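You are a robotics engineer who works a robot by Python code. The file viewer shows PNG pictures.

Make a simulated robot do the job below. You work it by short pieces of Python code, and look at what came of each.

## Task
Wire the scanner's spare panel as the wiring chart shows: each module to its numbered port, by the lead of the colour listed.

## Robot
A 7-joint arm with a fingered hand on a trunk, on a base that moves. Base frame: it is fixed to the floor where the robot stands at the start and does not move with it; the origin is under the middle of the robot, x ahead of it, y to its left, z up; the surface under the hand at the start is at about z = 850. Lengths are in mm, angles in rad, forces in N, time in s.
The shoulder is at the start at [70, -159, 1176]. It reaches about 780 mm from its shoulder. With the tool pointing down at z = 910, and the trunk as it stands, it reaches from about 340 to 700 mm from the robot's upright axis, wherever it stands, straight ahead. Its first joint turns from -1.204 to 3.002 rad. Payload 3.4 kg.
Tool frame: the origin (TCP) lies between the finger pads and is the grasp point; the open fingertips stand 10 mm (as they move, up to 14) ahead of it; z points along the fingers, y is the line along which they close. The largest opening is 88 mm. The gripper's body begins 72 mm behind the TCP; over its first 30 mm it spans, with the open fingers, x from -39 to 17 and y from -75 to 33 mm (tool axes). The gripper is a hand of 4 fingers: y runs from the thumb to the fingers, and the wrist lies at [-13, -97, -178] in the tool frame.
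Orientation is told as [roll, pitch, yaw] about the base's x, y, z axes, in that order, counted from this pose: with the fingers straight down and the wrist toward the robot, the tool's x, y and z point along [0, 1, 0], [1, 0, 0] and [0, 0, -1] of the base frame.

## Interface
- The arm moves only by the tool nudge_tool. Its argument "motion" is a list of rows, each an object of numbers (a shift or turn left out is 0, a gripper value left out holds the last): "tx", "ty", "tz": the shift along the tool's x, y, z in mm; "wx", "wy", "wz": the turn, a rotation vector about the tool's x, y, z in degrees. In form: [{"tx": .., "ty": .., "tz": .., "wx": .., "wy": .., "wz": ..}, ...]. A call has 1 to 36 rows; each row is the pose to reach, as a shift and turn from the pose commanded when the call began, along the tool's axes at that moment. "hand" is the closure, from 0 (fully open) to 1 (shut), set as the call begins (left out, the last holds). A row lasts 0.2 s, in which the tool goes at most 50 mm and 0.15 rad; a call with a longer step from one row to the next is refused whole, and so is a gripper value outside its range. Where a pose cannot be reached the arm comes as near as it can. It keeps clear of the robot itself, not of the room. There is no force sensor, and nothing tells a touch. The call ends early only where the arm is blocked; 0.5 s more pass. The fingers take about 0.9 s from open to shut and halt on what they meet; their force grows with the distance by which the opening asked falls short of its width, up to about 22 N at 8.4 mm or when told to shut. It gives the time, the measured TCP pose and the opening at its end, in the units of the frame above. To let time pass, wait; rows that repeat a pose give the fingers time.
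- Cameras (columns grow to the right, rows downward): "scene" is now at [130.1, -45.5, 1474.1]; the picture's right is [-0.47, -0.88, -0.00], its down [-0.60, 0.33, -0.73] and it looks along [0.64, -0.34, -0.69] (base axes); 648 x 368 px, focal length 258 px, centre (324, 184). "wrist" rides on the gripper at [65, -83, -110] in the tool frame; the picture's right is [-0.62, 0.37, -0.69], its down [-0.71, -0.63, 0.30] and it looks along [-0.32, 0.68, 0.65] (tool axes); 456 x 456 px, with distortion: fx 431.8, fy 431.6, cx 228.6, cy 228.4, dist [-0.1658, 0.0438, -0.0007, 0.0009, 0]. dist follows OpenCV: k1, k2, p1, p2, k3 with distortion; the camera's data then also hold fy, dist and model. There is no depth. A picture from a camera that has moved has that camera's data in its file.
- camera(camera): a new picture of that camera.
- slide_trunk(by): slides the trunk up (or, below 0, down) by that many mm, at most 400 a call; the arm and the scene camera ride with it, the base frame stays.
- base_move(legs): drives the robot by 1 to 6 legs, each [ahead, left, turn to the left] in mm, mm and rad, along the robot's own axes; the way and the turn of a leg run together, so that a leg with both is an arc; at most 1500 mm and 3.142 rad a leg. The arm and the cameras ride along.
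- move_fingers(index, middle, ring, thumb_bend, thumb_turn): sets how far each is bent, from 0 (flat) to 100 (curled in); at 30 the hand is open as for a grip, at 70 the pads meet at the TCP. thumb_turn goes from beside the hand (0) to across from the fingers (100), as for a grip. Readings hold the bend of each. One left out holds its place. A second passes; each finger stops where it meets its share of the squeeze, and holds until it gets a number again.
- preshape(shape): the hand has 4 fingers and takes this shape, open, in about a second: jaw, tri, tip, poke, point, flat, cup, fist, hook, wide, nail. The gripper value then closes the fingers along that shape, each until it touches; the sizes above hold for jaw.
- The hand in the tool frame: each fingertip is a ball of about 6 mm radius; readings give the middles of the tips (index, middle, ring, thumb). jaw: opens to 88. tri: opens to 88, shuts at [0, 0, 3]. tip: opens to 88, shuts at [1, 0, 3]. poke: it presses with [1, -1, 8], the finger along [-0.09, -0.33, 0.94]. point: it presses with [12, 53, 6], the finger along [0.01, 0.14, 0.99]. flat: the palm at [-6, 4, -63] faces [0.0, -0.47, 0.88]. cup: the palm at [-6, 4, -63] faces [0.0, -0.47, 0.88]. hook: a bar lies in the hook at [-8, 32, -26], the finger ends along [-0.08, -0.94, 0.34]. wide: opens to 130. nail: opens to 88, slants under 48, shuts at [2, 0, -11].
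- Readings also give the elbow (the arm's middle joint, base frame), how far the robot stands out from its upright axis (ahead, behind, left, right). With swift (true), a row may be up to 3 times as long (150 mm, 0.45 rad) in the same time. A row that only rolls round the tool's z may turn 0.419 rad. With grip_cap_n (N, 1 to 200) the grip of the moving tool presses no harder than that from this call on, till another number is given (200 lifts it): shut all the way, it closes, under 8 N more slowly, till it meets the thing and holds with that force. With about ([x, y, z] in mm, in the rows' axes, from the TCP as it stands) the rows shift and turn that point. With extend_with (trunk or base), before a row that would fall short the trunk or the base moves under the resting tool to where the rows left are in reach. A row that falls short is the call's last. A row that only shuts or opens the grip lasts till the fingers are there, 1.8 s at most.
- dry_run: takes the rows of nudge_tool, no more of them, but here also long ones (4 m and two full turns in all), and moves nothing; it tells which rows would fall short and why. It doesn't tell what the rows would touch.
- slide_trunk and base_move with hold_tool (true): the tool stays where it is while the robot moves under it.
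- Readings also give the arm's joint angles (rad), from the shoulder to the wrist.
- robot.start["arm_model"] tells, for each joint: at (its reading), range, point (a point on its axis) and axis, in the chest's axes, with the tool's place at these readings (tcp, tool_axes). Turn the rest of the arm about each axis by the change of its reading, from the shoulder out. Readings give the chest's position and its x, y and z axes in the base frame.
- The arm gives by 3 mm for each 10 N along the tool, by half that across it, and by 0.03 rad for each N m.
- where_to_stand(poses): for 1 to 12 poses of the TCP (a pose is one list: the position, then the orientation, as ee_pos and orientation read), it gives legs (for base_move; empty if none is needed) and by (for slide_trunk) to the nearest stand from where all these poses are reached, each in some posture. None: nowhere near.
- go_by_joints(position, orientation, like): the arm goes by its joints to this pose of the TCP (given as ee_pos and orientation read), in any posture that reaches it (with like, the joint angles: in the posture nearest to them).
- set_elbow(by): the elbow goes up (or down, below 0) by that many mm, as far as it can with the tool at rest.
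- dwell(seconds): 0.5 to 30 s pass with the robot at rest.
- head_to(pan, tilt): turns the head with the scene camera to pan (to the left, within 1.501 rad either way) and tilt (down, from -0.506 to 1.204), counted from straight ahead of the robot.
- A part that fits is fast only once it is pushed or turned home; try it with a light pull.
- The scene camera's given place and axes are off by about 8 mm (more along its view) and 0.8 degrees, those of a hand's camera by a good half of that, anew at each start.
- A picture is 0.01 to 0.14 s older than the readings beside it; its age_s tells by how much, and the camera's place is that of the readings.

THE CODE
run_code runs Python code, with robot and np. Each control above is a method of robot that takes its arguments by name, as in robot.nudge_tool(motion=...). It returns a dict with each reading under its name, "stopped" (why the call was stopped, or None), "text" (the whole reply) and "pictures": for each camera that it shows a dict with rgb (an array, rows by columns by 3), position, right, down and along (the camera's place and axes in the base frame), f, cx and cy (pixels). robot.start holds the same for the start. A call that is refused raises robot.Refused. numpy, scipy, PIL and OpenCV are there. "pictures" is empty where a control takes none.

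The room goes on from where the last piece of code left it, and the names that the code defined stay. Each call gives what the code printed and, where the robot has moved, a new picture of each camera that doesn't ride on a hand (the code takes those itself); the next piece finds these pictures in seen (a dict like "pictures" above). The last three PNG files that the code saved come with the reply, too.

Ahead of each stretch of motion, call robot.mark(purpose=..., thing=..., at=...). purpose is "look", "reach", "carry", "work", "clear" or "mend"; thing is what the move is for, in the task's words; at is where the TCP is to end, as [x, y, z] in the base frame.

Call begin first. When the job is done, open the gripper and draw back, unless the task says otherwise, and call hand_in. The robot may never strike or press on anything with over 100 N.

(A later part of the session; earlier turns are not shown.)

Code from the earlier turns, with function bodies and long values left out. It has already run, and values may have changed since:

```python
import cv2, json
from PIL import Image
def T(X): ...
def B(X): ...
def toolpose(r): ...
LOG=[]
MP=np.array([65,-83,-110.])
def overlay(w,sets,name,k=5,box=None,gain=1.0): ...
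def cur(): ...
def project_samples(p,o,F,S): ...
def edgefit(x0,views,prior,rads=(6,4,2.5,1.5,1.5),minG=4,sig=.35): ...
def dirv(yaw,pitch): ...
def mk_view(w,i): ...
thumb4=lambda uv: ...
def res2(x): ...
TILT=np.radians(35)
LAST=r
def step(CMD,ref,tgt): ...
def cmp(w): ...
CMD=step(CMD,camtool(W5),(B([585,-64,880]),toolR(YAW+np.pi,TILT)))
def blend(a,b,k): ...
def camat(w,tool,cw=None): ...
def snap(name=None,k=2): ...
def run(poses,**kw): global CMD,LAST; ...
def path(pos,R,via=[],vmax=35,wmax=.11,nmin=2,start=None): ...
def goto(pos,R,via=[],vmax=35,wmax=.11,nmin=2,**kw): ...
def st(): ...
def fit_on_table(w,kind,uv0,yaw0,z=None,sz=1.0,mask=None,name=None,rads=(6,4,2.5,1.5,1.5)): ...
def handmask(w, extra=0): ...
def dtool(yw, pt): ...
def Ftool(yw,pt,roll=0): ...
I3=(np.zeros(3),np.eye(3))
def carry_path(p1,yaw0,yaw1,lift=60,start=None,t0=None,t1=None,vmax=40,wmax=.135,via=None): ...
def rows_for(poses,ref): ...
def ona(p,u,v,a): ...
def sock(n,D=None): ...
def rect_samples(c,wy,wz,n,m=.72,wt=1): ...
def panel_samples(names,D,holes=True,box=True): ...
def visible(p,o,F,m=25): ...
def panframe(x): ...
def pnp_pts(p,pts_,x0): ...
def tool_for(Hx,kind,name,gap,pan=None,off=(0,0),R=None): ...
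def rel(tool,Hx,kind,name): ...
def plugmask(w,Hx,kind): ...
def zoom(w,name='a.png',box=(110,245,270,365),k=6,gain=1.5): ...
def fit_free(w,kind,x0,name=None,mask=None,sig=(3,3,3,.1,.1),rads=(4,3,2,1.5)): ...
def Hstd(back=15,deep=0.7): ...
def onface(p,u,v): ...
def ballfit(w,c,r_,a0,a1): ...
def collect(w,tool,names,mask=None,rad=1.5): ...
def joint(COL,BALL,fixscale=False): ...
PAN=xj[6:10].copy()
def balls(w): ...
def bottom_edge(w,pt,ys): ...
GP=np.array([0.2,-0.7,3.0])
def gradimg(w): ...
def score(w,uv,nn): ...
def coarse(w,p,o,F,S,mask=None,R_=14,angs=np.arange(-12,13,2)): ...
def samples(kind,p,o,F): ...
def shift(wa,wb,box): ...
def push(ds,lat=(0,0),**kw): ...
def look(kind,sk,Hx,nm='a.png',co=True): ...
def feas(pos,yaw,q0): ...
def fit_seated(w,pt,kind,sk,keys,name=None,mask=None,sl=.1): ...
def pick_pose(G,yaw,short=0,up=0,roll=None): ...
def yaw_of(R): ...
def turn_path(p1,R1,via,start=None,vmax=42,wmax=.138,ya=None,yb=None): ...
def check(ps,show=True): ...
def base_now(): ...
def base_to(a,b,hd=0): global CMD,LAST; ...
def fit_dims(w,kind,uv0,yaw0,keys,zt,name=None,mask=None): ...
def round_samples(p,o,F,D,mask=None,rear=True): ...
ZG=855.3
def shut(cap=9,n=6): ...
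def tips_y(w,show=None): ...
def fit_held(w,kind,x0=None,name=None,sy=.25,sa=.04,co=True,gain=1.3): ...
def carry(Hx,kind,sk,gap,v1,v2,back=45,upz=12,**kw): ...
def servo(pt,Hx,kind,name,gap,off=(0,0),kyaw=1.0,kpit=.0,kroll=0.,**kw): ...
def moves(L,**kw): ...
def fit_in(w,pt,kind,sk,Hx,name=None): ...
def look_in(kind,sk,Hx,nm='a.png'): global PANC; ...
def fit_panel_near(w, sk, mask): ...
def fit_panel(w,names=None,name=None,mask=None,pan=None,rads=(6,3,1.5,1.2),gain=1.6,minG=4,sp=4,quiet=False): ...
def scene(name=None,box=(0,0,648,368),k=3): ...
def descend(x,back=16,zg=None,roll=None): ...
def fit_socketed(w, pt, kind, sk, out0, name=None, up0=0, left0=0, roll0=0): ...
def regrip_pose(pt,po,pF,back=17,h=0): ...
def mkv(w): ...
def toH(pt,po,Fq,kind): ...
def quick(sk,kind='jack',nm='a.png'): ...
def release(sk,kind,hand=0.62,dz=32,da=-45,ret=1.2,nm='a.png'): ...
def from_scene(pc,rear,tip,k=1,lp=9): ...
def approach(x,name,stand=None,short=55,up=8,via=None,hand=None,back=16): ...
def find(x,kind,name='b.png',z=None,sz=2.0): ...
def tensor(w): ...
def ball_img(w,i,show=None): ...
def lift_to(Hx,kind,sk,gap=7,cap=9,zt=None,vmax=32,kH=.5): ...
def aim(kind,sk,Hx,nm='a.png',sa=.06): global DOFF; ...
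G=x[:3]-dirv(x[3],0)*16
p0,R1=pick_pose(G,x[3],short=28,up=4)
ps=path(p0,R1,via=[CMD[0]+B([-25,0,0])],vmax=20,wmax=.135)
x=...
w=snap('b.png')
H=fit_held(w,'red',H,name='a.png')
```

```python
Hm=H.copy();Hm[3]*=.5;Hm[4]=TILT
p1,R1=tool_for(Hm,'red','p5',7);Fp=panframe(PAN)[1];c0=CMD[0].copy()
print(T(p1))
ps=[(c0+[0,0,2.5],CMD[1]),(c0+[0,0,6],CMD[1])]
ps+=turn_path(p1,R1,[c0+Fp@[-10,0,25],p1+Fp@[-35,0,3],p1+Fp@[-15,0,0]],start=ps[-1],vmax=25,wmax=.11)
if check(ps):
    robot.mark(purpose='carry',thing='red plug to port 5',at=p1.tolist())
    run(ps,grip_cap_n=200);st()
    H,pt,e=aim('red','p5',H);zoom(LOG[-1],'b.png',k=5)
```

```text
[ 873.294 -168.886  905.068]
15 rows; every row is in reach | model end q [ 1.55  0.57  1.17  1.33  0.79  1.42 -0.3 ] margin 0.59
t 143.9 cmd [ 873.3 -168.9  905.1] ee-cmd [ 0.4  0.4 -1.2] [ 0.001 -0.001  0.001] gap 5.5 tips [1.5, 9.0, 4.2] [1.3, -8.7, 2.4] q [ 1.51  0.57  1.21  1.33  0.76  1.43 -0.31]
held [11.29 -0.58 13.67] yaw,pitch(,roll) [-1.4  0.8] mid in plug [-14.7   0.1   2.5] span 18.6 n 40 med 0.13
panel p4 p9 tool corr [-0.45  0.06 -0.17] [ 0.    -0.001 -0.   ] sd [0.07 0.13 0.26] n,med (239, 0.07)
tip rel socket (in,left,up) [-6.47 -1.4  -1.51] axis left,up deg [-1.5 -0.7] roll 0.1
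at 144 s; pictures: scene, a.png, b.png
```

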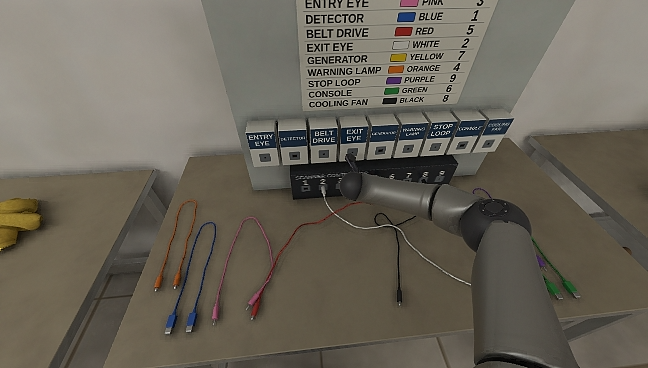

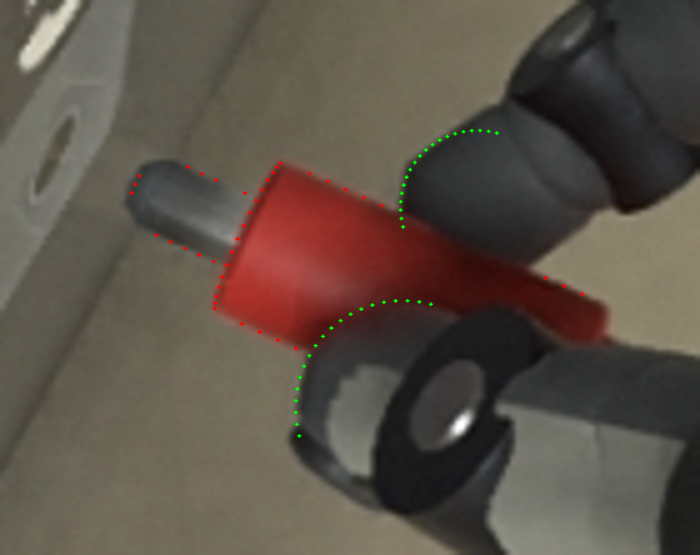

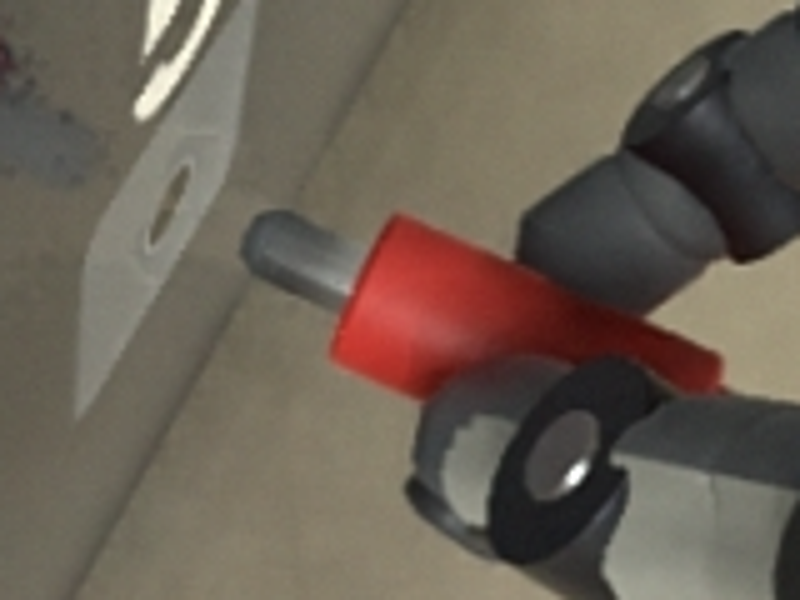

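```python
robot.mark(purpose='work',thing='red plug into port 5',at=tool_for(H,'red','p5',-9.1)[0].tolist())
servo(pt,H,'red','p5',0.8,vmax=4,nmin=2);st()
H,pt,e=look('red','p5',H)
```

```text
t 145.0 cmd [ 879.  -168.2  906.6] ee-cmd [-1.2  0.   0.2] [ 0.005  0.002 -0.001] gap 5.5 tips [1.5, 9.0, 4.2] [1.3, -8.7, 2.4] q [ 1.52  0.57  1.21  1.32  0.76  1.4  -0.34]
held [10.98 -0.31 14.02] yaw,pitch(,roll) [-0.5  2.1] mid in plug [-14.7   0.1   2.6] span 18.6 n 42 med 0.14
panel p4 p9 tool corr [-0.35  0.26 -0.33] [-0.     0.001 -0.002] sd [0.07 0.16 0.31] n,med (234, 0.16)
tip rel socket (in,left,up) [-1.41 -0.43 -0.35] axis left,up deg [-1.  -2.1] roll 0.1
at 145 s; pictures: scene, a.png
```

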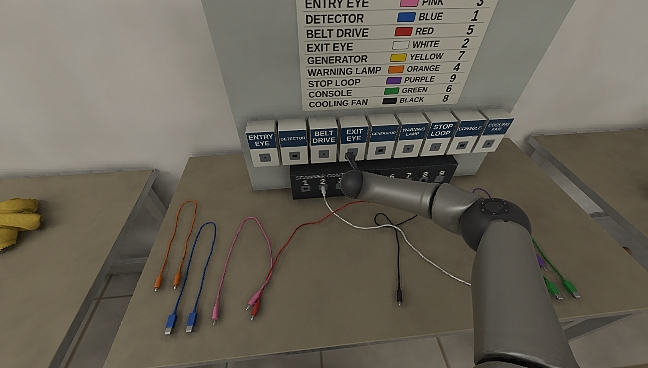

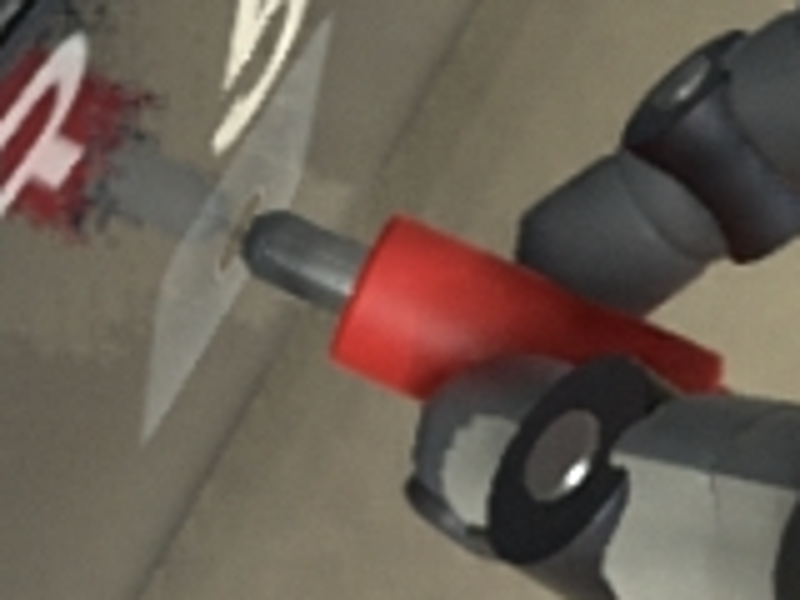

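```python
moves([(1.5,.4,.3),(3.5,.4,.3),(6,.4,.2),(8.5,.4,0)]);st()
H,out,axs,g,pt=look_in('red','p5',H)
```

```text
t 146.4 cmd [ 887.5 -167.8  906.6] ee-cmd [-0.5  0.9  0.2] [ 0.002 -0.     0.   ] gap 4.1 tips [1.6, 0.9, 1.2] [-3.6, -1.6, 0.2] q [ 1.51  0.54  1.21  1.26  0.77  1.38 -0.36]
hand vs cmd [-0.7  0.7  0.1] n (218, 0.17)
IN: out 1.9 (depth 7.2) hole off [-0.31  0.08] axis left,up [-1.3  6.9] roll 0.0 mid in plug [-16.6   0.3   5.9] mid vs hole axis [1.  3.5] span 9.6 n 21 med 0.15
at 147 s; pictures: scene, a.png
```

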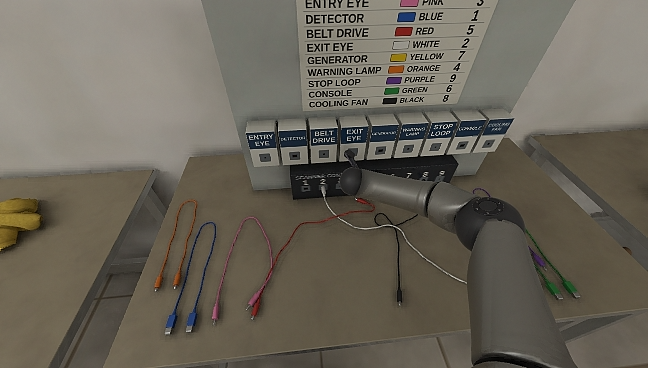

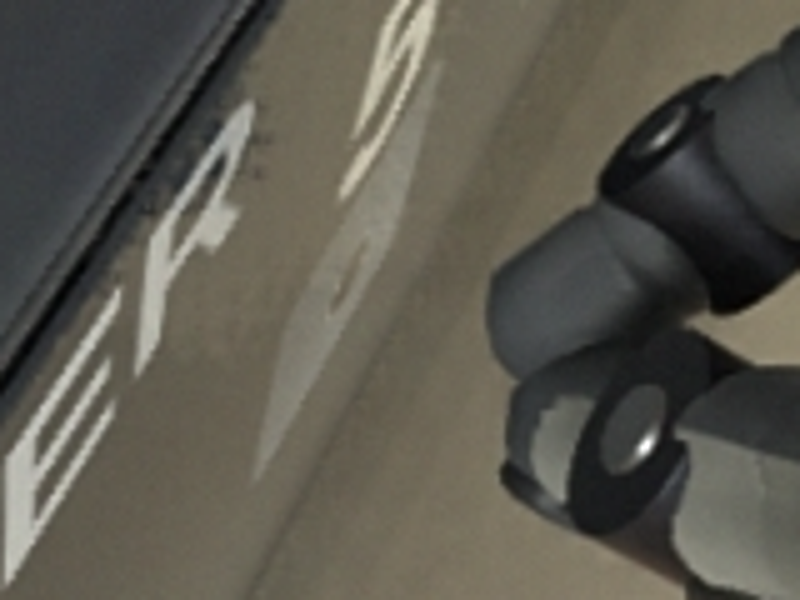

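```python
w=snap('b.png');pc=scene('c.png',box=(200,130,480,320),k=5);print(LAST['text'])
```

```text
t: 146.4
ee_pos: [751.5, -499.8, 906.8]
orientation: [0.611, 0.002, -1.996]
finger_gap: 4.1
shape: tip
bend: [72.0, 100.0, 100.0, 69.0, 100.0]
fingertips: [[1.6, 0.9, 1.2], [-6.5, -1.3, -49.1], [-22.3, -3.3, -54.3], [-3.6, -1.6, 0.2]]
joint angles: [1.513, 0.543, 1.21, 1.262, 0.773, 1.381, -0.358]
elbow: [422.7, -422.0, 1156.9]
joints allow a turn about the tool's z of: [3.84, -2.094]
trunk travel left (down, up): [-800.0, 40.0]
robot x, y, heading: [234.7, -36.7, -0.399]
stands out: [668.0, 256.0, 258.0, 356.0]
chest position: [234.5, -38.1, 1181.3]
chest axes: [[0.9212, -0.3891, -0.0013], [0.3891, 0.9212, 0.0009], [0.0008, -0.0013, 1.0]]
head pan, tilt: [-0.101, 0.799]
at 148 s; pictures: b.png, c.png
```

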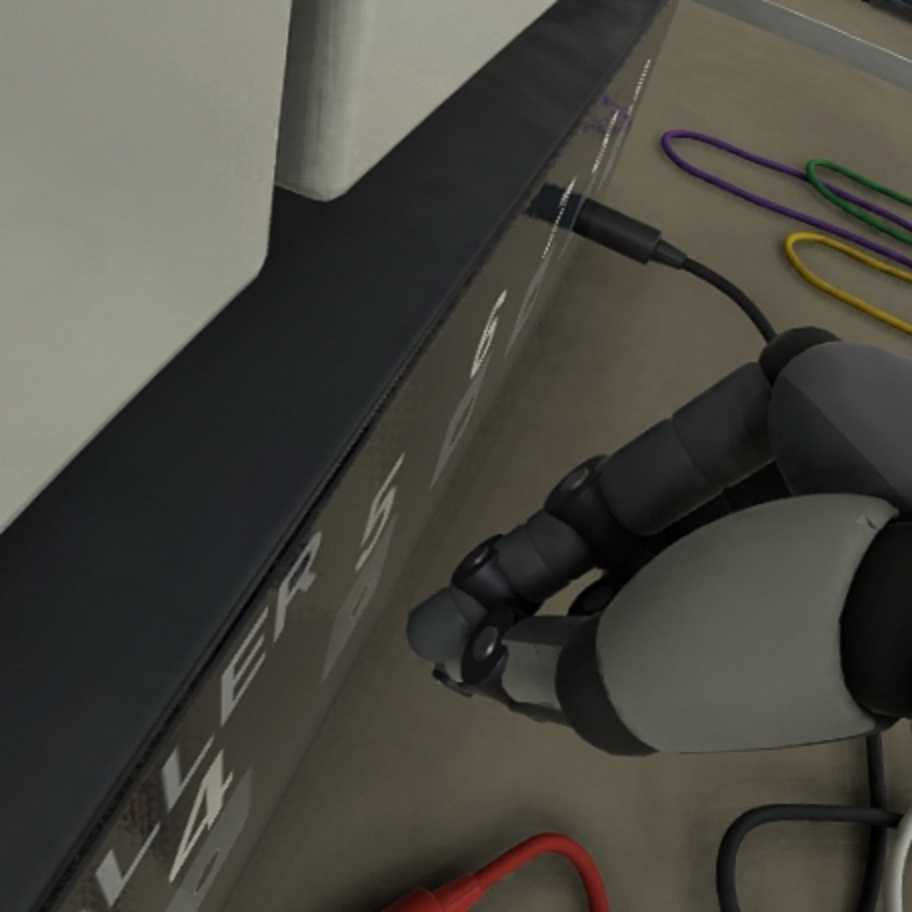

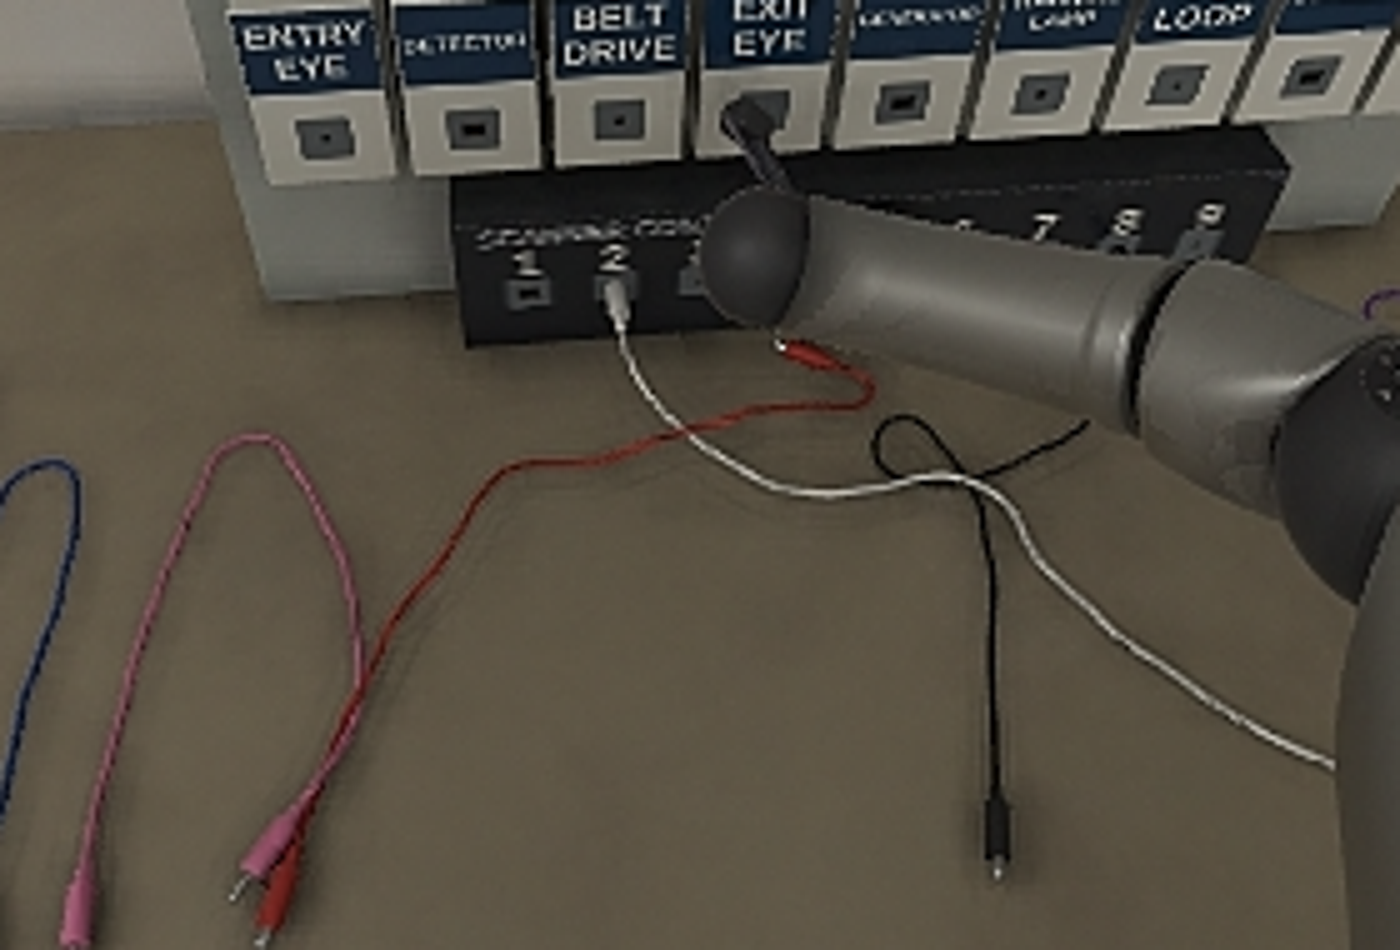

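```python
last=None
for i,w in enumerate(LOG):
    r=w['r']
    if r['t']==last: continue
    last=r['t'];ft=np.array(r['fingertips']);b=toolpose(r);c=w['cmd']
    gp=T(c[0]+c[1]@GP)
    print(i,r['t'],'gp',gp.round(1),'yaw',round(np.degrees(yaw_of(c[1]))),'lag',T(b[0]-c[0]).round(1),'I',ft[0],'Th',ft[3],'sp',round(ft[0,1]-ft[3,1],1),r['shape'],r['bend'][0],r['bend'][3],r['bend'][4])
```

```text
Traceback (most recent call last):
  File "code108", line 6, in <module>
    last=r['t'];ft=np.array(r['fingertips']);b=toolpose(r);c=w['cmd']
                                                             ~^^^^^^^
KeyError: 'cmd'
at 148 s; pictures: none, as the robot has not moved
```

```python
last=None
for i,w in enumerate(LOG):
    r=w['r']
    if r['t']==last: continue
    last=r['t'];ft=np.array(r['fingertips']);b=toolpose(r);c=w.get('cmd',w['tool'])
    gp=T(c[0]+c[1]@GP)
    print(i,r['t'],'gp',gp.round(1),'yaw',round(np.degrees(yaw_of(c[1]))),'lag',T(b[0]-c[0]).round(1),'I',ft[0],'Th',ft[3],'sp',round(ft[0,1]-ft[3,1],1),r['shape'],r['bend'][0],r['bend'][3],r['bend'][4])
```

```text
Traceback (most recent call last):
  File "code109", line 6, in <module>
    last=r['t'];ft=np.array(r['fingertips']);b=toolpose(r);c=w.get('cmd',w['tool'])
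                                                                         ~^^^^^^^^
KeyError: 'tool'
at 148 s; pictures: none, as the robot has not moved
```

```python
last=None
for i,w in enumerate(LOG):
    r=w['r']
    if r['t']==last: continue
    last=r['t'];ft=np.array(r['fingertips']);b=toolpose(r);c=w.get('cmd',b)
    gp=T(c[0]+c[1]@GP)
    print(i,r['t'],'gp',gp.round(1),'yaw',round(np.degrees(yaw_of(c[1]))),'lag',T(b[0]-c[0]).round(1),'I',ft[0],'Th',ft[3],'sp',round(ft[0,1]-ft[3,1],1),r['shape'],r['bend'][0],r['bend'][3],r['bend'][4])
```

```text
6.2] yaw 180 lag [-0.5  0.6 -0.3] I [ 0.4 49.5  1.6] Th [  0.5 -49.    2.1] sp 98.5 tip 31.0 34.0 96.0
5 19.3 gp [574.3 -68.4 866.4] yaw 180 lag [ 1.1 -0.3  0.1] I [-0.2 18.7  3.6] Th [ -0.3 -20.1   2.2] sp 38.8 tip 58.0 57.0 100.0
6 20.4 gp [572.2 -67.9 855.4] yaw 180 lag [-0.3 -0.6  1.8] I [-0.2 20.4  3.2] Th [  1.6 -22.2   2. ] sp 42.6 tip 57.0 55.0 100.0
7 21.2 gp [572.2 -67.9 855.4] yaw 180 lag [0.1 0.3 2.4] I [-0.2 15.6  3.6] Th [  1.3 -14.9   1.6] sp 30.5 tip 61.0 62.0 100.0
8 22.9 gp [572.2 -67.9 880.4] yaw 180 lag [ 0.   0.1 -0.3] I [1.1 7.7 3.3] Th [  1.6 -11.3   2.4] sp 19.0 tip 68.0 65.0 100.0
9 28.6 gp [ 816.9 -330.3  912.7] yaw 0 lag [ 2.1  0.6 -1.1] I [0.3 7.3 2.8] Th [ 0.  -9.4  1.9] sp 16.7 tip 69.0 66.0 100.0
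10 30.1 gp [ 865.7 -332.3  902.1] yaw -2 lag [ 1.4 -0.5  0.2] I [0.7 8.2 4.4] Th [  0.8 -10.5   2.3] sp 18.7 tip 67.0 66.0 100.0
11 32.8 gp [ 879.  -331.   903.1] yaw -1 lag [ 0.7  1.  -1.2] I [0.7 8.2 4.4] Th [  0.8 -10.5   2.3] sp 18.7 tip 67.0 66.0 100.0
12 35.1 gp [ 885.  -331.4  904. ] yaw -1 lag [ 0.5  0.5 -1.4] I [2.3 3.  2.9] Th [ 0.8 -6.7  2. ] sp 9.7 tip 71.0 68.0 100.0
14 36.3 gp [ 885.  -331.4  904. ] yaw -1 lag [ 0.4  0.5 -1.6] I [ 0.5 20.8  3. ] Th [ -0.5 -21.8   2.6] sp 42.6 tip 56.0 58.0 100.0
15 38.2 gp [ 883.4 -330.   888.3] yaw -6 lag [-0.5 -0.2 -2.6] I [ 0.5 20.8  3. ] Th [ -0.5 -21.8   2.6] sp 42.6 tip 56.0 58.0 100.0
16 40.9 gp [ 883.4 -330.   888.3] yaw -6 lag [-0.1  0.3 -2.7] I [1.6 2.9 1.4] Th [-2.9 -2.5 -0.4] sp 5.4 tip 72.0 69.0 100.0
18 42.9 gp [ 826.9 -309.3  860.7] yaw 0 lag [ 0.3  0.  -0.9] I [4.8 3.2 1.9] Th [-1.3 -2.4  1.3] sp 5.6 tip 71.0 72.0 100.0
19 44.1 gp [ 826.9 -309.3  860.7] yaw 0 lag [ 0.1 -0.4 -1. ] I [ 0.  22.1  3.6] Th [ -0.2 -22.4   1.8] sp 44.5 tip 54.0 56.0 100.0
20 46.1 gp [ 836.  -317.2  856.6] yaw -34 lag [-0.3  0.7  1.7] I [ 0.  22.1  3.6] Th [ -0.2 -22.4   1.8] sp 44.5 tip 55.0 54.0 100.0
21 47.9 gp [ 836.  -317.2  856.6] yaw -34 lag [-0.4  0.7  1.4] I [1.1 7.  3.3] Th [  1.4 -12.3   1.7] sp 19.3 tip 68.0 64.0 100.0
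22 49.0 gp [ 836.  -317.2  854.1] yaw -34 lag [-0.  -0.1  4.2] I [0.1 6.9 3.8] Th [  1.4 -12.3   1.7] sp 19.2 tip 69.0 64.0 100.0
23 50.9 gp [ 875.5 -332.5  902.5] yaw -1 lag [0.3 0.5 1. ] I [0.6 6.9 4.1] Th [ -0.4 -12.6   2.1] sp 19.5 tip 67.0 64.0 100.0
24 52.1 gp [ 879.3 -333.   901.3] yaw -1 lag [0.4 1.4 0.7] I [1.  6.  4.1] Th [ -0.4 -12.6   2.1] sp 18.6 tip 68.0 64.0 100.0
25 53.3 gp [ 883.3 -333.1  901.4] yaw -1 lag [-1.1 -0.2  1. ] I [2.8 6.4 4. ] Th [  0.  -11.2   1.6] sp 17.6 tip 68.0 65.0 100.0
26 54.6 gp [ 887.8 -332.1  901.4] yaw -1 lag [-2.  -1.3  0.7] I [1.6 5.7 2.9] Th [  0.  -10.9   1.3] sp 16.6 tip 69.0 65.0 100.0
27 55.8 gp [ 894.8 -331.8  899.9] yaw -1 lag [-5.2 -0.9 -0.1] I [1.6 5.7 2.9] Th [ -1.8 -10.    2. ] sp 15.7 tip 69.0 65.0 100.0
28 56.8 gp [ 893.8 -330.4  901.7] yaw -1 lag [-2.4 -0.2  1.1] I [1.6 5.7 2.9] Th [  0.4 -11.1   2. ] sp 16.8 tip 69.0 65.0 100.0
29 57.8 gp [ 889.  -330.4  901.7] yaw -1 lag [ 1.2 -0.4  1.1] I [1.6 5.7 2.9] Th [  1.4 -10.3   1.1] sp 16.0 tip 69.0 65.0 100.0
30 59.7 gp [ 844.  -330.4  933.7] yaw -1 lag [-0.7  0.4 -2.8] I [-0.1 22.7  2.6] Th [ -0.2 -24.    2.9] sp 46.7 tip 54.0 56.0 100.0
31 66.6 gp [ 562.7 -354.2  910. ] yaw 180 lag [-0.1  1.1 -1.3] I [-0.1 22.7  2.6] Th [ -0.5 -22.8   3.1] sp 45.5 tip 54.0 56.0 100.0
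32 68.2 gp [ 532.5 -358.8  855.3] yaw 180 lag [0.4 1.1 2.3] I [ 1.4 22.1  3.8] Th [ -0.5 -22.8   3.1] sp 44.9 tip 55.0 56.0 100.0
33 70.3 gp [ 532.5 -358.8  855.3] yaw 180 lag [-0.8  0.6  2.3] I [1.2 9.7 3. ] Th [ -0.3 -10.    2.3] sp 19.7 tip 66.0 67.0 100.0
34 75.9 gp [867.1  -4.4 901.6] yaw 0 lag [-0.7  0.9  0.1] I [1.2 9.7 3. ] Th [ -0.3 -10.    2.3] sp 19.7 tip 66.0 68.0 100.0
35 77.4 gp [875.   -5.  899.8] yaw -2 lag [-0.6  0.6  1.4] I [1.2 9.7 3. ] Th [ -0.3 -10.    2.3] sp 19.7 tip 66.0 68.0 100.0
36 78.8 gp [880.5  -4.7 903.2] yaw -2 lag [-2.3 -0.1 -0.8] I [1.2 9.7 3. ] Th [ 0.1 -7.3  2.7] sp 17.0 tip 66.0 68.0 100.0
37 80.2 gp [885.5  -4.7 904.3] yaw -2 lag [-1.7  1.3  0.1] I [1.1 2.5 4.1] Th [-1.2 -2.8  2.7] sp 5.3 tip 68.0 70.0 100.0
39 83.2 gp [864.7   4.4 879.3] yaw 34 lag [-2.   0.7 -0. ] I [ 0.2 23.   3. ] Th [  0.1 -22.9   2.5] sp 45.9 tip 55.0 56.0 100.0
40 87.0 gp [865.6   5.9 854.8] yaw 33 lag [-1.5 -1.4  2.8] I [0.6 7.7 3.3] Th [-0.3 -8.6  1.6] sp 16.3 tip 68.0 67.0 100.0
41 89.8 gp [870.   -6.2 902.2] yaw -1 lag [ 0.  -0.3  0.5] I [0.6 7.7 3.3] Th [  0.2 -10.    2. ] sp 17.7 tip 67.0 66.0 100.0
42 90.9 gp [874.8  -6.5 903.3] yaw -4 lag [-0.4  0.   1. ] I [0.6 7.7 3.3] Th [  0.2 -10.    2. ] sp 17.7 tip 68.0 66.0 100.0
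43 92.1 gp [879.8  -5.4 904.1] yaw -4 lag [-1.8  0.3 -0.7] I [0.6 7.7 3.3] Th [  0.2 -10.    2. ] sp 17.7 tip 67.0 66.0 100.0
44 93.4 gp [883.8  -6.  903.4] yaw -4 lag [-0.1 -0.1  2.1] I [2.3 1.9 0.4] Th [ 1.6 -4.6  0.7] sp 6.5 tip 72.0 68.0 100.0
45 94.7 gp [883.8  -6.  903.4] yaw -4 lag [-0.9  1.3 -0.3] I [-0.9 18.7  3.9] Th [ -1.  -21.5   2.6] sp 40.2 tip 57.0 60.0 100.0
46 95.8 gp [880.3  -5.3 898.1] yaw -4 lag [ 0.7  1.1 -0.3] I [-0.9 18.7  3.9] Th [ -0.5 -20.2   2.9] sp 38.9 tip 57.0 59.0 100.0
47 97.6 gp [880.3  -5.3 898.1] yaw -4 lag [ 0.9  1.1 -0.3] I [0.7 8.7 2.8] Th [ 0.3 -9.8  2.6] sp 18.5 tip 67.0 66.0 100.0
48 98.7 gp [886.3  -5.3 901.3] yaw -4 lag [-3.7 -0.8 -0.5] I [1.3 9.  3.5] Th [-0.8 -9.1  1.9] sp 18.1 tip 66.0 66.0 100.0
49 99.8 gp [890.3  -4.1 901.9] yaw -4 lag [-6.2 -0.4 -0.2] I [1.  8.4 3.2] Th [-0.8 -9.1  1.9] sp 17.5 tip 66.0 67.0 100.0
50 100.7 gp [891.3  -4.3 901.5] yaw -4 lag [-6.7  0.   0.2] I [ 1.  10.2  5. ] Th [-0.8 -9.1  1.9] sp 19.3 tip 66.0 67.0 100.0
51 101.5 gp [894.3  -4.3 901.8] yaw -4 lag [-6.9 -0.8  0.7] I [ 1.  10.2  5. ] Th [-0.1 -7.9  1.9] sp 18.1 tip 66.0 67.0 100.0
52 102.4 gp [893.3  -2.9 903.4] yaw -4 lag [-5.5 -0.8 -0. ] I [ 1.6 10.   3.2] Th [-0.1 -7.9  1.9] sp 17.9 tip 65.0 67.0 100.0
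53 103.5 gp [893.3  -5.3 900.8] yaw -4 lag [-4.8  0.3  0.9] I [0.  9.1 4.2] Th [ 0.  -7.7  1.7] sp 16.8 tip 66.0 67.0 100.0
54 104.2 gp [894.8  -5.6 900.5] yaw -4 lag [-4.2 -1.3  0.4] I [0.  9.1 4.2] Th [ 0.  -7.7  1.7] sp 16.8 tip 66.0 67.0 100.0
55 105.4 gp [889.5  -5.6 900.5] yaw -4 lag [0.6 1.4 0.3] I [0.  9.1 4.2] Th [ 1.  -8.9  2. ] sp 18.0 tip 66.0 66.0 100.0
56 107.9 gp [844.3  -5.6 932.5] yaw -4 lag [ 0.3 -1.2  1.3] I [-0.8 23.5  3.2] Th [  1.  -24.5   1.6] sp 48.0 tip 54.0 54.0 100.0
57 114.2 gp [622.  160.2 909.5] yaw 203 lag [-0.7  0.8  1.5] I [-0.8 23.5  3.2] Th [  1.  -24.5   1.6] sp 48.0 tip 54.0 54.0 100.0
58 118.9 gp [594.9 140.3 855.6] yaw 202 lag [-1.4  0.4  2.1] I [0.5 6.4 2.7] Th [  0.3 -11.6   0.7] sp 18.0 tip 68.0 65.0 100.0
59 120.2 gp [594.9 140.3 867.6] yaw 202 lag [-1.   0.1  1.1] I [0.8 8.7 3.4] Th [  0.1 -12.7   1.7] sp 21.4 tip 67.0 65.0 100.0
60 124.3 gp [669.   41.7 942.7] yaw 100 lag [-0.5 -0.4  0.5] I [ 1.1 10.1  4.4] Th [ -0.1 -11.2   1.6] sp 21.3 tip 66.0 65.0 100.0
61 127.8 gp [725.   10.  862.6] yaw 10 lag [-2.3  0.6 -0. ] I [1.2 8.5 3.8] Th [  0.5 -10.2   1.5] sp 18.7 tip 66.0 65.0 100.0
62 129.0 gp [725.   10.  855.3] yaw 10 lag [0.4 0.  2.7] I [1.1 7.4 3.2] Th [  0.1 -11.4   2.2] sp 18.8 tip 68.0 64.0 100.0
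63 132.1 gp [ 874.1 -170.1  902.5] yaw -2 lag [ 0.4 -0.7 -1.8] I [2.  3.2 2. ] Th [ 0.9 -7.   0.7] sp 10.2 tip 71.0 66.0 100.0
65 135.0 gp [ 854.3 -163.9  882.2] yaw 64 lag [-0.9 -1.  -0.7] I [-0.2 20.3  4.5] Th [  0.  -22.7   3. ] sp 43.0 tip 55.0 56.0 100.0
66 138.5 gp [ 861.3 -149.   855.4] yaw 66 lag [ 1.3 -0.2  2.1] I [0.9 9.  4.5] Th [  0.3 -10.    2.7] sp 19.0 tip 66.0 67.0 100.0
67 139.9 gp [ 861.3 -149.   863.4] yaw 66 lag [ 0.2 -0.4 -0.2] I [2.  9.5 4.1] Th [-0.2 -9.4  1.8] sp 18.9 tip 67.0 67.0 100.0
69 143.9 gp [ 875.2 -168.3  902.7] yaw -3 lag [ 0.4  0.4 -1.2] I [1.5 9.  4.2] Th [ 1.3 -8.7  2.4] sp 17.7 tip 66.0 67.0 100.0
70 145.0 gp [ 880.9 -167.5  904.2] yaw -1 lag [-1.2  0.   0.2] I [1.5 9.  4.2] Th [ 1.3 -8.7  2.4] sp 17.7 tip 66.0 67.0 100.0
71 146.4 gp [ 889.4 -167.1  904.2] yaw -1 lag [-0.5  0.9  0.2] I [1.6 0.9 1.2] Th [-3.6 -1.6  0.2] sp 2.5 tip 72.0 69.0 100.0
at 148 s; pictures: none, as the robot has not moved
```

```python
for i,w in enumerate(LOG[:20]):
    r=w['r'];ft=np.array(r['fingertips']);b=toolpose(r)
    print(i,r['t'],r['shape'],T(b[0]).round(1),ft[0],ft[3],r['bend'],r['finger_gap'])
def sheet(ids,name,box=(130,240,310,390),k=3,gain=1.5,nc=4):
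    ims=[]
    for i in ids:
        im=np.array(Image.fromarray(np.clip(LOG[i]['rgb']*gain,0,255).astype(np.uint8)).crop(box).resize(((box[2]-box[0])*k,(box[3]-box[1])*k),Image.BICUBIC))
        cv2.putText(im,str(i),(5,25),0,.9,(255,255,0),2);ims.append(im)
    while len(ims)%nc:ims.append(ims[0]*0)
    Image.fromarray(np.vstack([np.hstack(ims[j:j+nc]) for j in range(0,len(ims),nc)])).save(name)
sheet([7,8,9,10,11,12,15,16,17,18,21,22],'a.png')
sheet([23,24,25,26,27,28,33,34,35,36,40,41],'b.png')
sheet([42,43,44,47,48,51,58,59,60,61,62,66],'c.png')
```

```text
0 11.1 nail [ 575.2  -63.4 1000.1] [-0.5 47.7  2.2] [ -0.5 -49.5   1.4] [31.0, 93.0, 95.0, 30.0, 97.0] 85.9
1 12.6 nail [619.2 -64.6 908.7] [  1.1  20.5 -11. ] [  1.3 -23.1 -11.9] [66.0, 93.0, 95.0, 43.0, 100.0] 32.9
2 14.2 nail [585.7 -65.8 866.4] [  0.7  24.6 -11.2] [  0.9 -24.7 -10.8] [62.0, 93.0, 95.0, 42.0, 100.0] 35.3
3 15.5 nail [570.8 -64.9 849.9] [  0.7  24.6 -11.2] [  0.9 -24.7 -10.8] [62.0, 93.0, 95.0, 42.0, 100.0] 35.3
4 17.9 tip [583.4 -66.6 878.2] [ 0.4 49.5  1.6] [  0.5 -49.    2.1] [31.0, 93.0, 95.0, 34.0, 96.0] 82.1
5 19.3 tip [577.3 -67.9 868.8] [-0.2 18.7  3.6] [ -0.3 -20.1   2.2] [58.0, 93.0, 95.0, 57.0, 100.0] 28.9
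6 20.4 tip [573.7 -67.7 859.5] [-0.2 20.4  3.2] [  1.6 -22.2   2. ] [57.0, 93.0, 95.0, 55.0, 100.0] 31.5
7 21.2 tip [574.2 -66.9 860.1] [-0.2 15.6  3.6] [  1.3 -14.9   1.6] [61.0, 93.0, 95.0, 62.0, 100.0] 17.5
8 22.9 tip [574.1 -67.  882.4] [1.1 7.7 3.3] [  1.6 -11.3   2.4] [68.0, 99.0, 100.0, 65.0, 100.0] 7.0
9 28.6 tip [ 817.1 -330.4  913.9] [0.3 7.3 2.8] [ 0.  -9.4  1.9] [69.0, 100.0, 100.0, 66.0, 100.0] 6.0
10 30.1 tip [ 865.3 -333.4  904.7] [0.7 8.2 4.4] [  0.8 -10.5   2.3] [67.0, 100.0, 100.0, 66.0, 100.0] 5.9
11 32.8 tip [ 877.8 -330.7  904.2] [0.7 8.2 4.4] [  0.8 -10.5   2.3] [67.0, 100.0, 100.0, 66.0, 100.0] 5.9
12 35.1 tip [ 883.6 -331.6  904.9] [2.3 3.  2.9] [ 0.8 -6.7  2. ] [71.0, 98.0, 100.0, 68.0, 100.0] 2.5
13 35.1 tip [ 883.6 -331.6  904.9] [2.3 3.  2.9] [ 0.8 -6.7  2. ] [71.0, 98.0, 100.0, 68.0, 100.0] 2.5
14 36.3 tip [ 883.5 -331.6  904.7] [ 0.5 20.8  3. ] [ -0.5 -21.8   2.6] [56.0, 93.0, 95.0, 58.0, 100.0] 28.8
15 38.2 tip [ 880.2 -330.7  887.1] [ 0.5 20.8  3. ] [ -0.5 -21.8   2.6] [56.0, 93.0, 95.0, 58.0, 100.0] 28.8
16 40.9 tip [ 880.6 -330.3  887. ] [1.6 2.9 1.4] [-2.9 -2.5 -0.4] [72.0, 100.0, 100.0, 69.0, 100.0] 4.6
17 40.9 tip [ 880.6 -330.3  887. ] [1.6 2.9 1.4] [-2.9 -2.5 -0.4] [72.0, 100.0, 100.0, 69.0, 100.0] 4.6
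18 42.9 tip [ 825.3 -310.   862.1] [4.8 3.2 1.9] [-1.3 -2.4  1.3] [71.0, 100.0, 100.0, 72.0, 100.0] 1.6
19 44.1 tip [ 825.1 -310.4  862. ] [ 0.  22.1  3.6] [ -0.2 -22.4   1.8] [54.0, 93.0, 95.0, 56.0, 100.0] 32.6
at 148 s; pictures: none, as the robot has not moved
```

```python
import os;print(os.getcwd(),[ (f,os.path.getsize(f)) for f in os.listdir('.') if f.endswith('png')])
sheet([1,2,3,6,7,8,9,10,11],'a.png',box=(130,230,310,390),k=2,nc=3)
sheet([12,15,16,21,22,23,24,25,26],'b.png',box=(130,230,310,390),k=2,nc=3)
sheet([33,34,35,36,40,41,42,43,44],'c.png',box=(130,230,310,390),k=2,nc=3)
```

```text
/workdir/runs/start0 [('s0.png', 1486199), ('a.png', 2172150), ('c.png', 2277958), ('s1.png', 1361216), ('w0.png', 741368), ('b.png', 2259299)]
at 148 s; pictures: a.png, b.png, c.png
```

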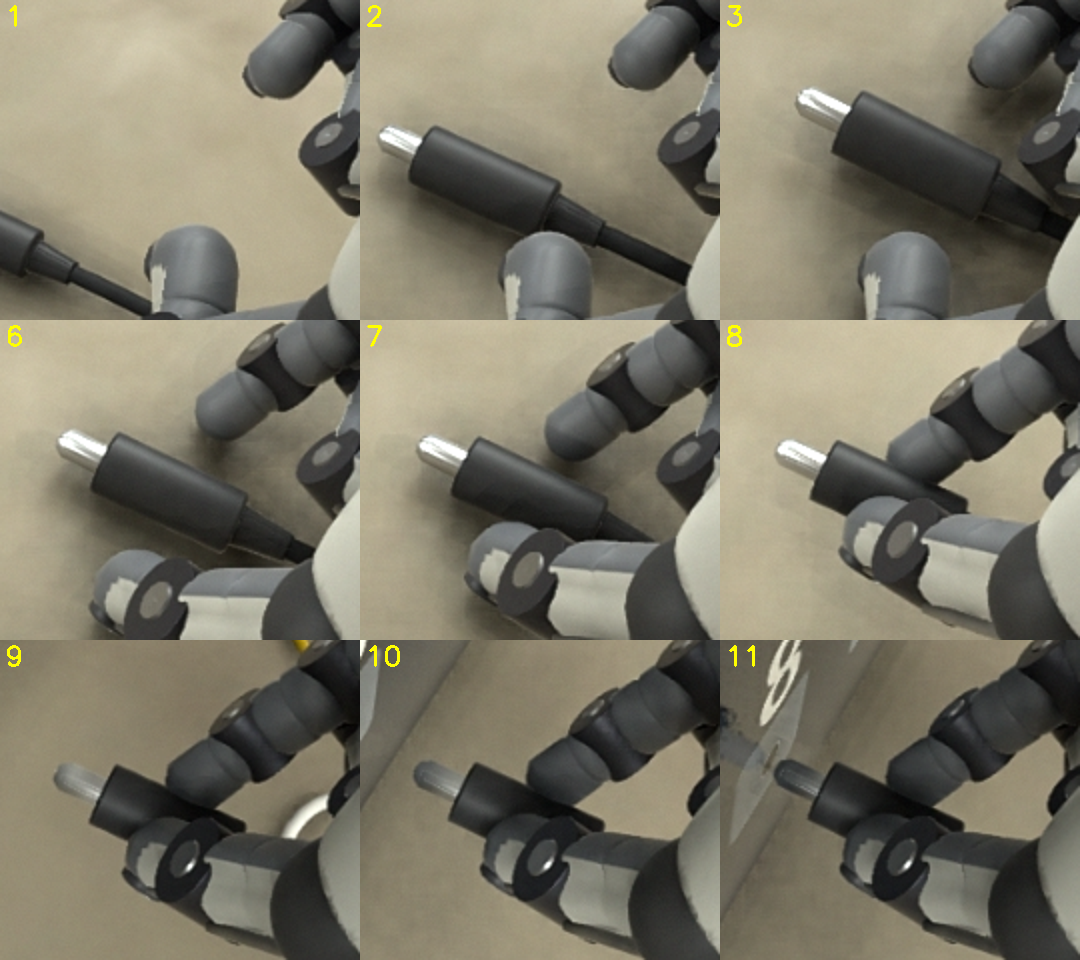

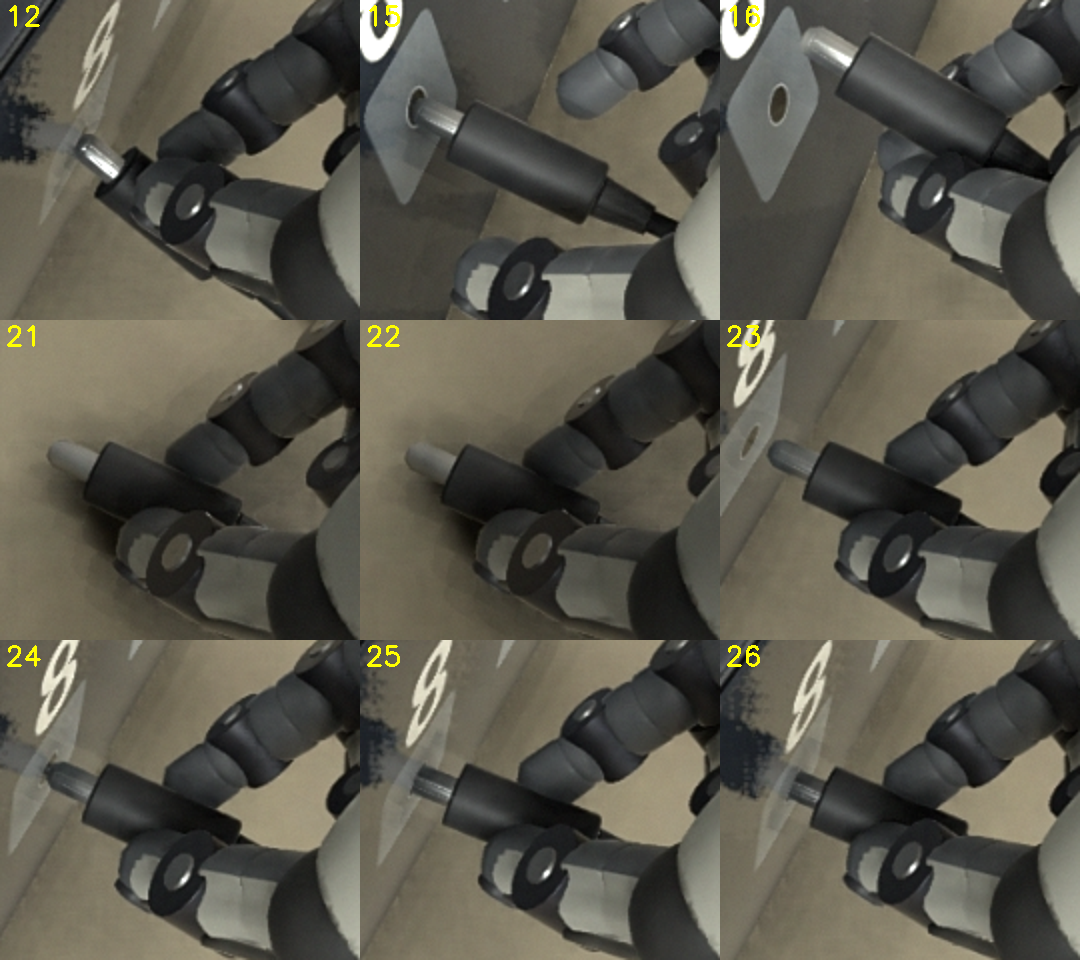

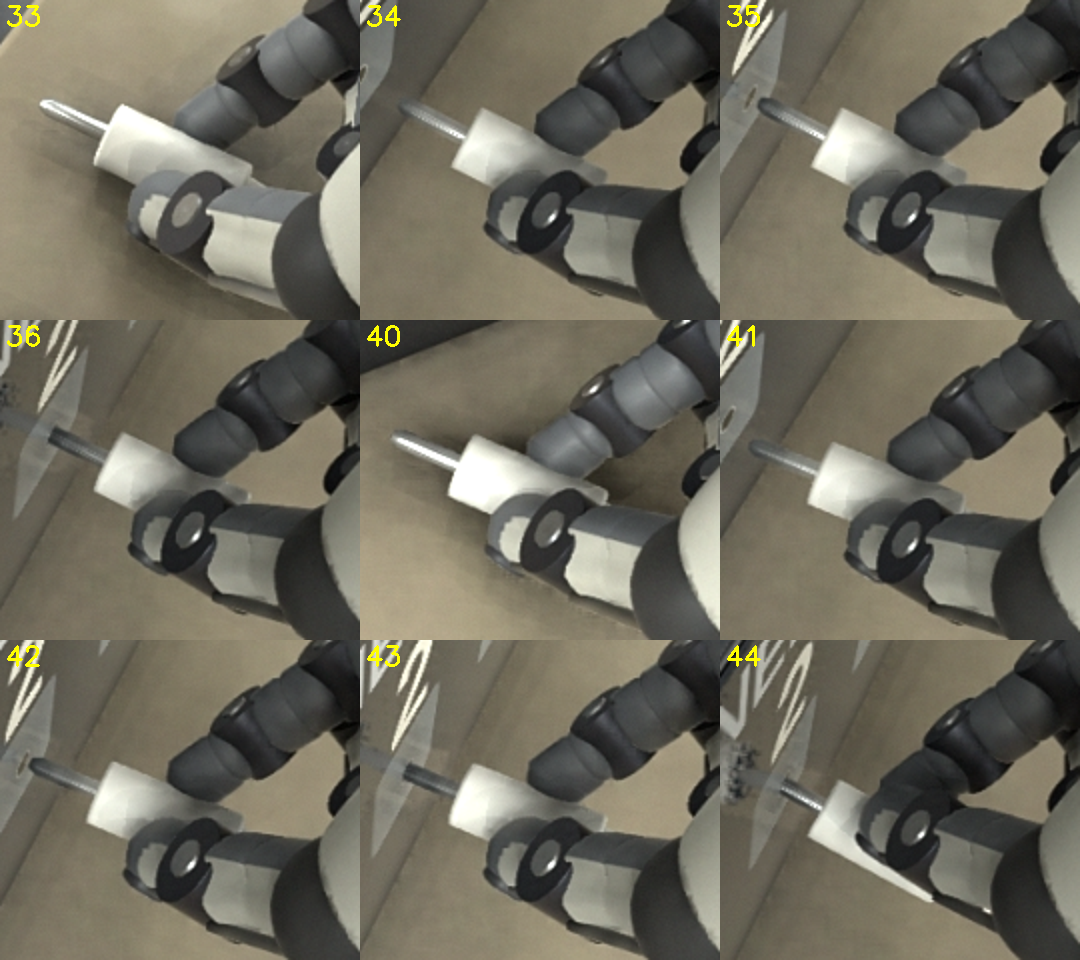

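```python
import io,contextlib
def hmeas(w,kind,x0=None):
    with contextlib.redirect_stdout(io.StringIO()): x=fit_held(w,kind,x0,co=True)
    a,b=tips_y(w);F=Ftool(*x[3:]);c=camat(w,I3)['position'];g=x[:3]-F[:,0]*16
    n=np.cross(F[:,0],g-c);n/=np.linalg.norm(n);n*=np.sign(n[1])
    uI,uT=(a-g)@n,(b-g)@n;e=F.T@((a+b)/2-x[:3])
    return x,uI,uT,e,a,b
for ids,k in (([8,9,10,11],'barrel'),([21,22,23,24,25,26],'barrel'),([33,34,35,36],'jack'),([40,41,42,43],'jack'),([47,48],'jack'),([58,59,60,61,62],'red'),([66,67,68,69,70],'red')):
    x=None
    for i in ids:
        x,uI,uT,e,a,b=hmeas(LOG[i],k,x)
        print(i,LOG[i]['r']['t'],'uI %.2f uT %.2f sum %.2f diff %.2f'%(uI,uT,uI+uT,uI-uT),'mid',e.round(1),'ang',np.degrees([x[3],x[4]-TILT]).round(1),'I',a.round(1),'T',b.round(1))
    print()
```

```text
8 22.9 uI 8.83 uT -6.45 sum 2.38 diff 15.28 mid [-14.8   0.    2.3] ang [-1.9 -0.7] I [0.8 7.8 3.7] T [  0.3 -10.9   2.1]
9 28.6 uI 9.56 uT -5.57 sum 3.99 diff 15.13 mid [-14.8  -0.2   3.5] ang [-2.9 -2.3] I [0.8 7.7 3.7] T [ -0.  -10.7   1.9]
10 30.1 uI 9.31 uT -5.62 sum 3.70 diff 14.93 mid [-14.9  -0.1   3.3] ang [-2.1 -1.7] I [0.8 7.7 3.7] T [  0.3 -10.5   2.1]
11 32.8 uI 9.38 uT -5.57 sum 3.80 diff 14.95 mid [-14.9  -0.1   3.4] ang [-1.5 -2.2] I [0.8 7.7 3.7] T [  0.4 -10.6   2.1]

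21 47.9 uI 8.63 uT -7.85 sum 0.78 diff 16.48 mid [-15.9   0.2   1.1] ang [0.2 2.9] I [0.8 6.7 3.6] T [  0.  -13.3   1.9]
22 49.0 uI 8.36 uT -7.38 sum 0.98 diff 15.74 mid [-16.    0.2   1.2] ang [-0.8  2. ] I [0.8 5.8 3.7] T [  0.  -13.3   1.9]
23 50.9 uI 8.61 uT -8.10 sum 0.51 diff 16.71 mid [-15.8   0.2   0.8] ang [-1.2  0.6] I [0.8 6.7 3.7] T [ -0.1 -13.6   1.8]
24 52.1 uI 8.54 uT -7.75 sum 0.79 diff 16.28 mid [-15.8   0.1   1. ] ang [-1.3  1.1] I [0.9 6.2 3.7] T [ -0.1 -13.5   1.8]
25 53.3 uI 8.81 uT -7.12 sum 1.69 diff 15.93 mid [-15.5   0.    1.6] ang [-5.2 -0.1] I [1.9 7.  4.4] T [ -0.2 -12.2   1.7]
26 54.6 uI 8.80 uT -6.00 sum 2.80 diff 14.80 mid [-14.9  -0.    2.6] ang [-3.6 -0.2] I [0.8 6.7 3.7] T [ -0.5 -11.3   1.5]

33 70.3 uI 9.04 uT -7.27 sum 1.77 diff 16.31 mid [-15.4  -0.3   1.2] ang [-0.3  0.4] I [ 1.  11.2  3.8] T [ 0.  -8.9  1.9]
34 75.9 uI 9.99 uT -6.39 sum 3.59 diff 16.38 mid [-15.4   0.    3.4] ang [-2.7 -7.5] I [ 0.5 11.   3.5] T [ 0.3 -9.2  2. ]
35 77.4 uI 10.09 uT -6.32 sum 3.77 diff 16.41 mid [-15.4  -0.    3.4] ang [-2.3 -7.7] I [ 0.5 11.   3.4] T [ 0.3 -9.2  2. ]
36 78.8 uI 9.99 uT -5.76 sum 4.23 diff 15.75 mid [-14.8   0.1   4.1] ang [ -5.5 -10.3] I [ 0.4 10.5  3.4] T [-0.2 -8.8  1.7]

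40 87.0 uI 8.54 uT -6.01 sum 2.54 diff 14.55 mid [-15.6  -0.2   2. ] ang [-2.1  1.8] I [1.1 8.5 3.9] T [-0.1 -9.3  1.8]
41 89.8 uI 9.32 uT -6.30 sum 3.02 diff 15.62 mid [-15.4  -0.1   2.7] ang [-4.6 -0.5] I [0.9 8.1 3.8] T [ -0.3 -10.8   1.6]
42 90.9 uI 9.35 uT -5.97 sum 3.38 diff 15.31 mid [-15.5   0.1   3.3] ang [-4.1 -0.9] I [0.9 8.1 3.8] T [ -0.2 -10.5   1.7]
43 92.1 uI 9.49 uT -5.98 sum 3.52 diff 15.47 mid [-15.5   0.1   3.4] ang [-2.8  2.7] I [0.7 8.3 3.6] T [ -0.2 -10.5   1.7]

47 97.6 uI 7.82 uT -6.76 sum 1.06 diff 14.58 mid [-16.7   0.    1. ] ang [-3.  -2.8] I [0.9 9.1 3.8] T [-0.2 -8.8  1.7]
48 98.7 uI 8.24 uT -6.93 sum 1.31 diff 15.17 mid [-16.    0.1   1.4] ang [-4.9  1.8] I [0.7 9.4 3.6] T [-1.  -9.1  1.2]

58 118.9 uI 9.15 uT -7.20 sum 1.95 diff 16.35 mid [-15.6  -0.3   1.4] ang [-1.  2.] I [1.2 7.9 3.9] T [ -0.1 -12.    1.8]
59 120.2 uI 9.66 uT -7.59 sum 2.07 diff 17.24 mid [-15.8  -0.1   1.9] ang [1.3 0.7] I [0.7 8.3 3.6] T [ -0.1 -12.7   1.8]
60 124.3 uI 9.25 uT -7.11 sum 2.14 diff 16.36 mid [-15.8   0.3   2.6] ang [-5.1 -6.2] I [1.2 8.  3.9] T [ -0.1 -11.9   1.8]
61 127.8 uI 9.60 uT -6.86 sum 2.74 diff 16.47 mid [-15.9  -0.2   2.3] ang [-6.9 -3.4] I [1.2 7.9 3.9] T [  0.2 -12.    2. ]
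62 129.0 uI 9.81 uT -8.00 sum 1.81 diff 17.81 mid [-15.7  -0.4   1.1] ang [-6.   0.5] I [0.6 8.9 3.5] T [ -0.1 -12.8   1.8]

66 138.5 uI 8.50 uT -7.38 sum 1.12 diff 15.87 mid [-14.4  -0.2   0.7] ang [2.7 4. ] I [0.6 8.9 3.5] T [ -0.2 -10.6   1.7]
67 139.9 uI 8.99 uT -7.37 sum 1.61 diff 16.36 mid [-14.3  -0.3   1.1] ang [-5.   3.9] I [1.8 9.6 4.3] T [ -0.7 -10.2   1.3]
68 139.9 uI 9.01 uT -7.38 sum 1.63 diff 16.39 mid [-14.3  -0.2   1.1] ang [-5.7  3.1] I [1.7 9.6 4.3] T [ -0.7 -10.2   1.3]
69 143.9 uI 8.83 uT -6.37 sum 2.46 diff 15.20 mid [-14.7   0.1   2.5] ang [-1.6  0.5] I [1.2 9.  4. ] T [ 0.4 -9.7  2.1]
70 145.0 uI 8.86 uT -6.28 sum 2.58 diff 15.14 mid [-14.7   0.1   2.6] ang [-0.6  2. ] I [1.2 9.  4. ] T [ 0.4 -9.6  2.1]
at 148 s; pictures: none, as the robot has not moved
```

```python
x=from_scene(pc,(1835,1012),(1780,994),k=5)
G=x[:3]-dirv(x[3],0)*16;p1,R1=pick_pose(G,x[3],short=22,up=8);print(T(p1))
ps=turn_path(p1,R1,[CMD[0]+Fp@[-35,0,0]],vmax=25)
idx=np.array([T(p_+R_@[0,32,-10]) for p_,R_ in ps]);print('index a max',idx[:,0].max().round(1),idx[-1].round())
cam=np.array([T(p_+R_@MP) for p_,R_ in ps]);print('cam a max',cam[:,0].max().round(1))
if check(ps):
    robot.mark(purpose='mend',thing='fallen red plug',at=B(G).tolist())
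    run(ps,hand=0.64);st();x=find(x,'red','a.png')
```

```text
scene: front [ 882.9 -117.1  856.5] yaw 60 len 37
[ 869.101 -144.372  884.804]
index a max 894.3 [ 894. -166.  891.]
cam a max 871.1
10 rows; every row is in reach | model end q [ 1.63  0.86  0.96  1.42  0.86  0.35 -1.16] margin 0.67
t 150.1 cmd [ 869.1 -144.4  884.8] ee-cmd [-1.7  1.1  1.8] [-0.    -0.001  0.004] gap 29.8 tips [0.3, 22.0, 3.9] [0.6, -21.9, 3.2] q [ 1.65  0.86  0.96  1.44  0.87  0.37 -1.17]
plug [ 881.7 -115.8  855.3] yaw,pitch [55.9 -1.4] n 57 med 0.14
at 150 s; pictures: scene, a.png
```

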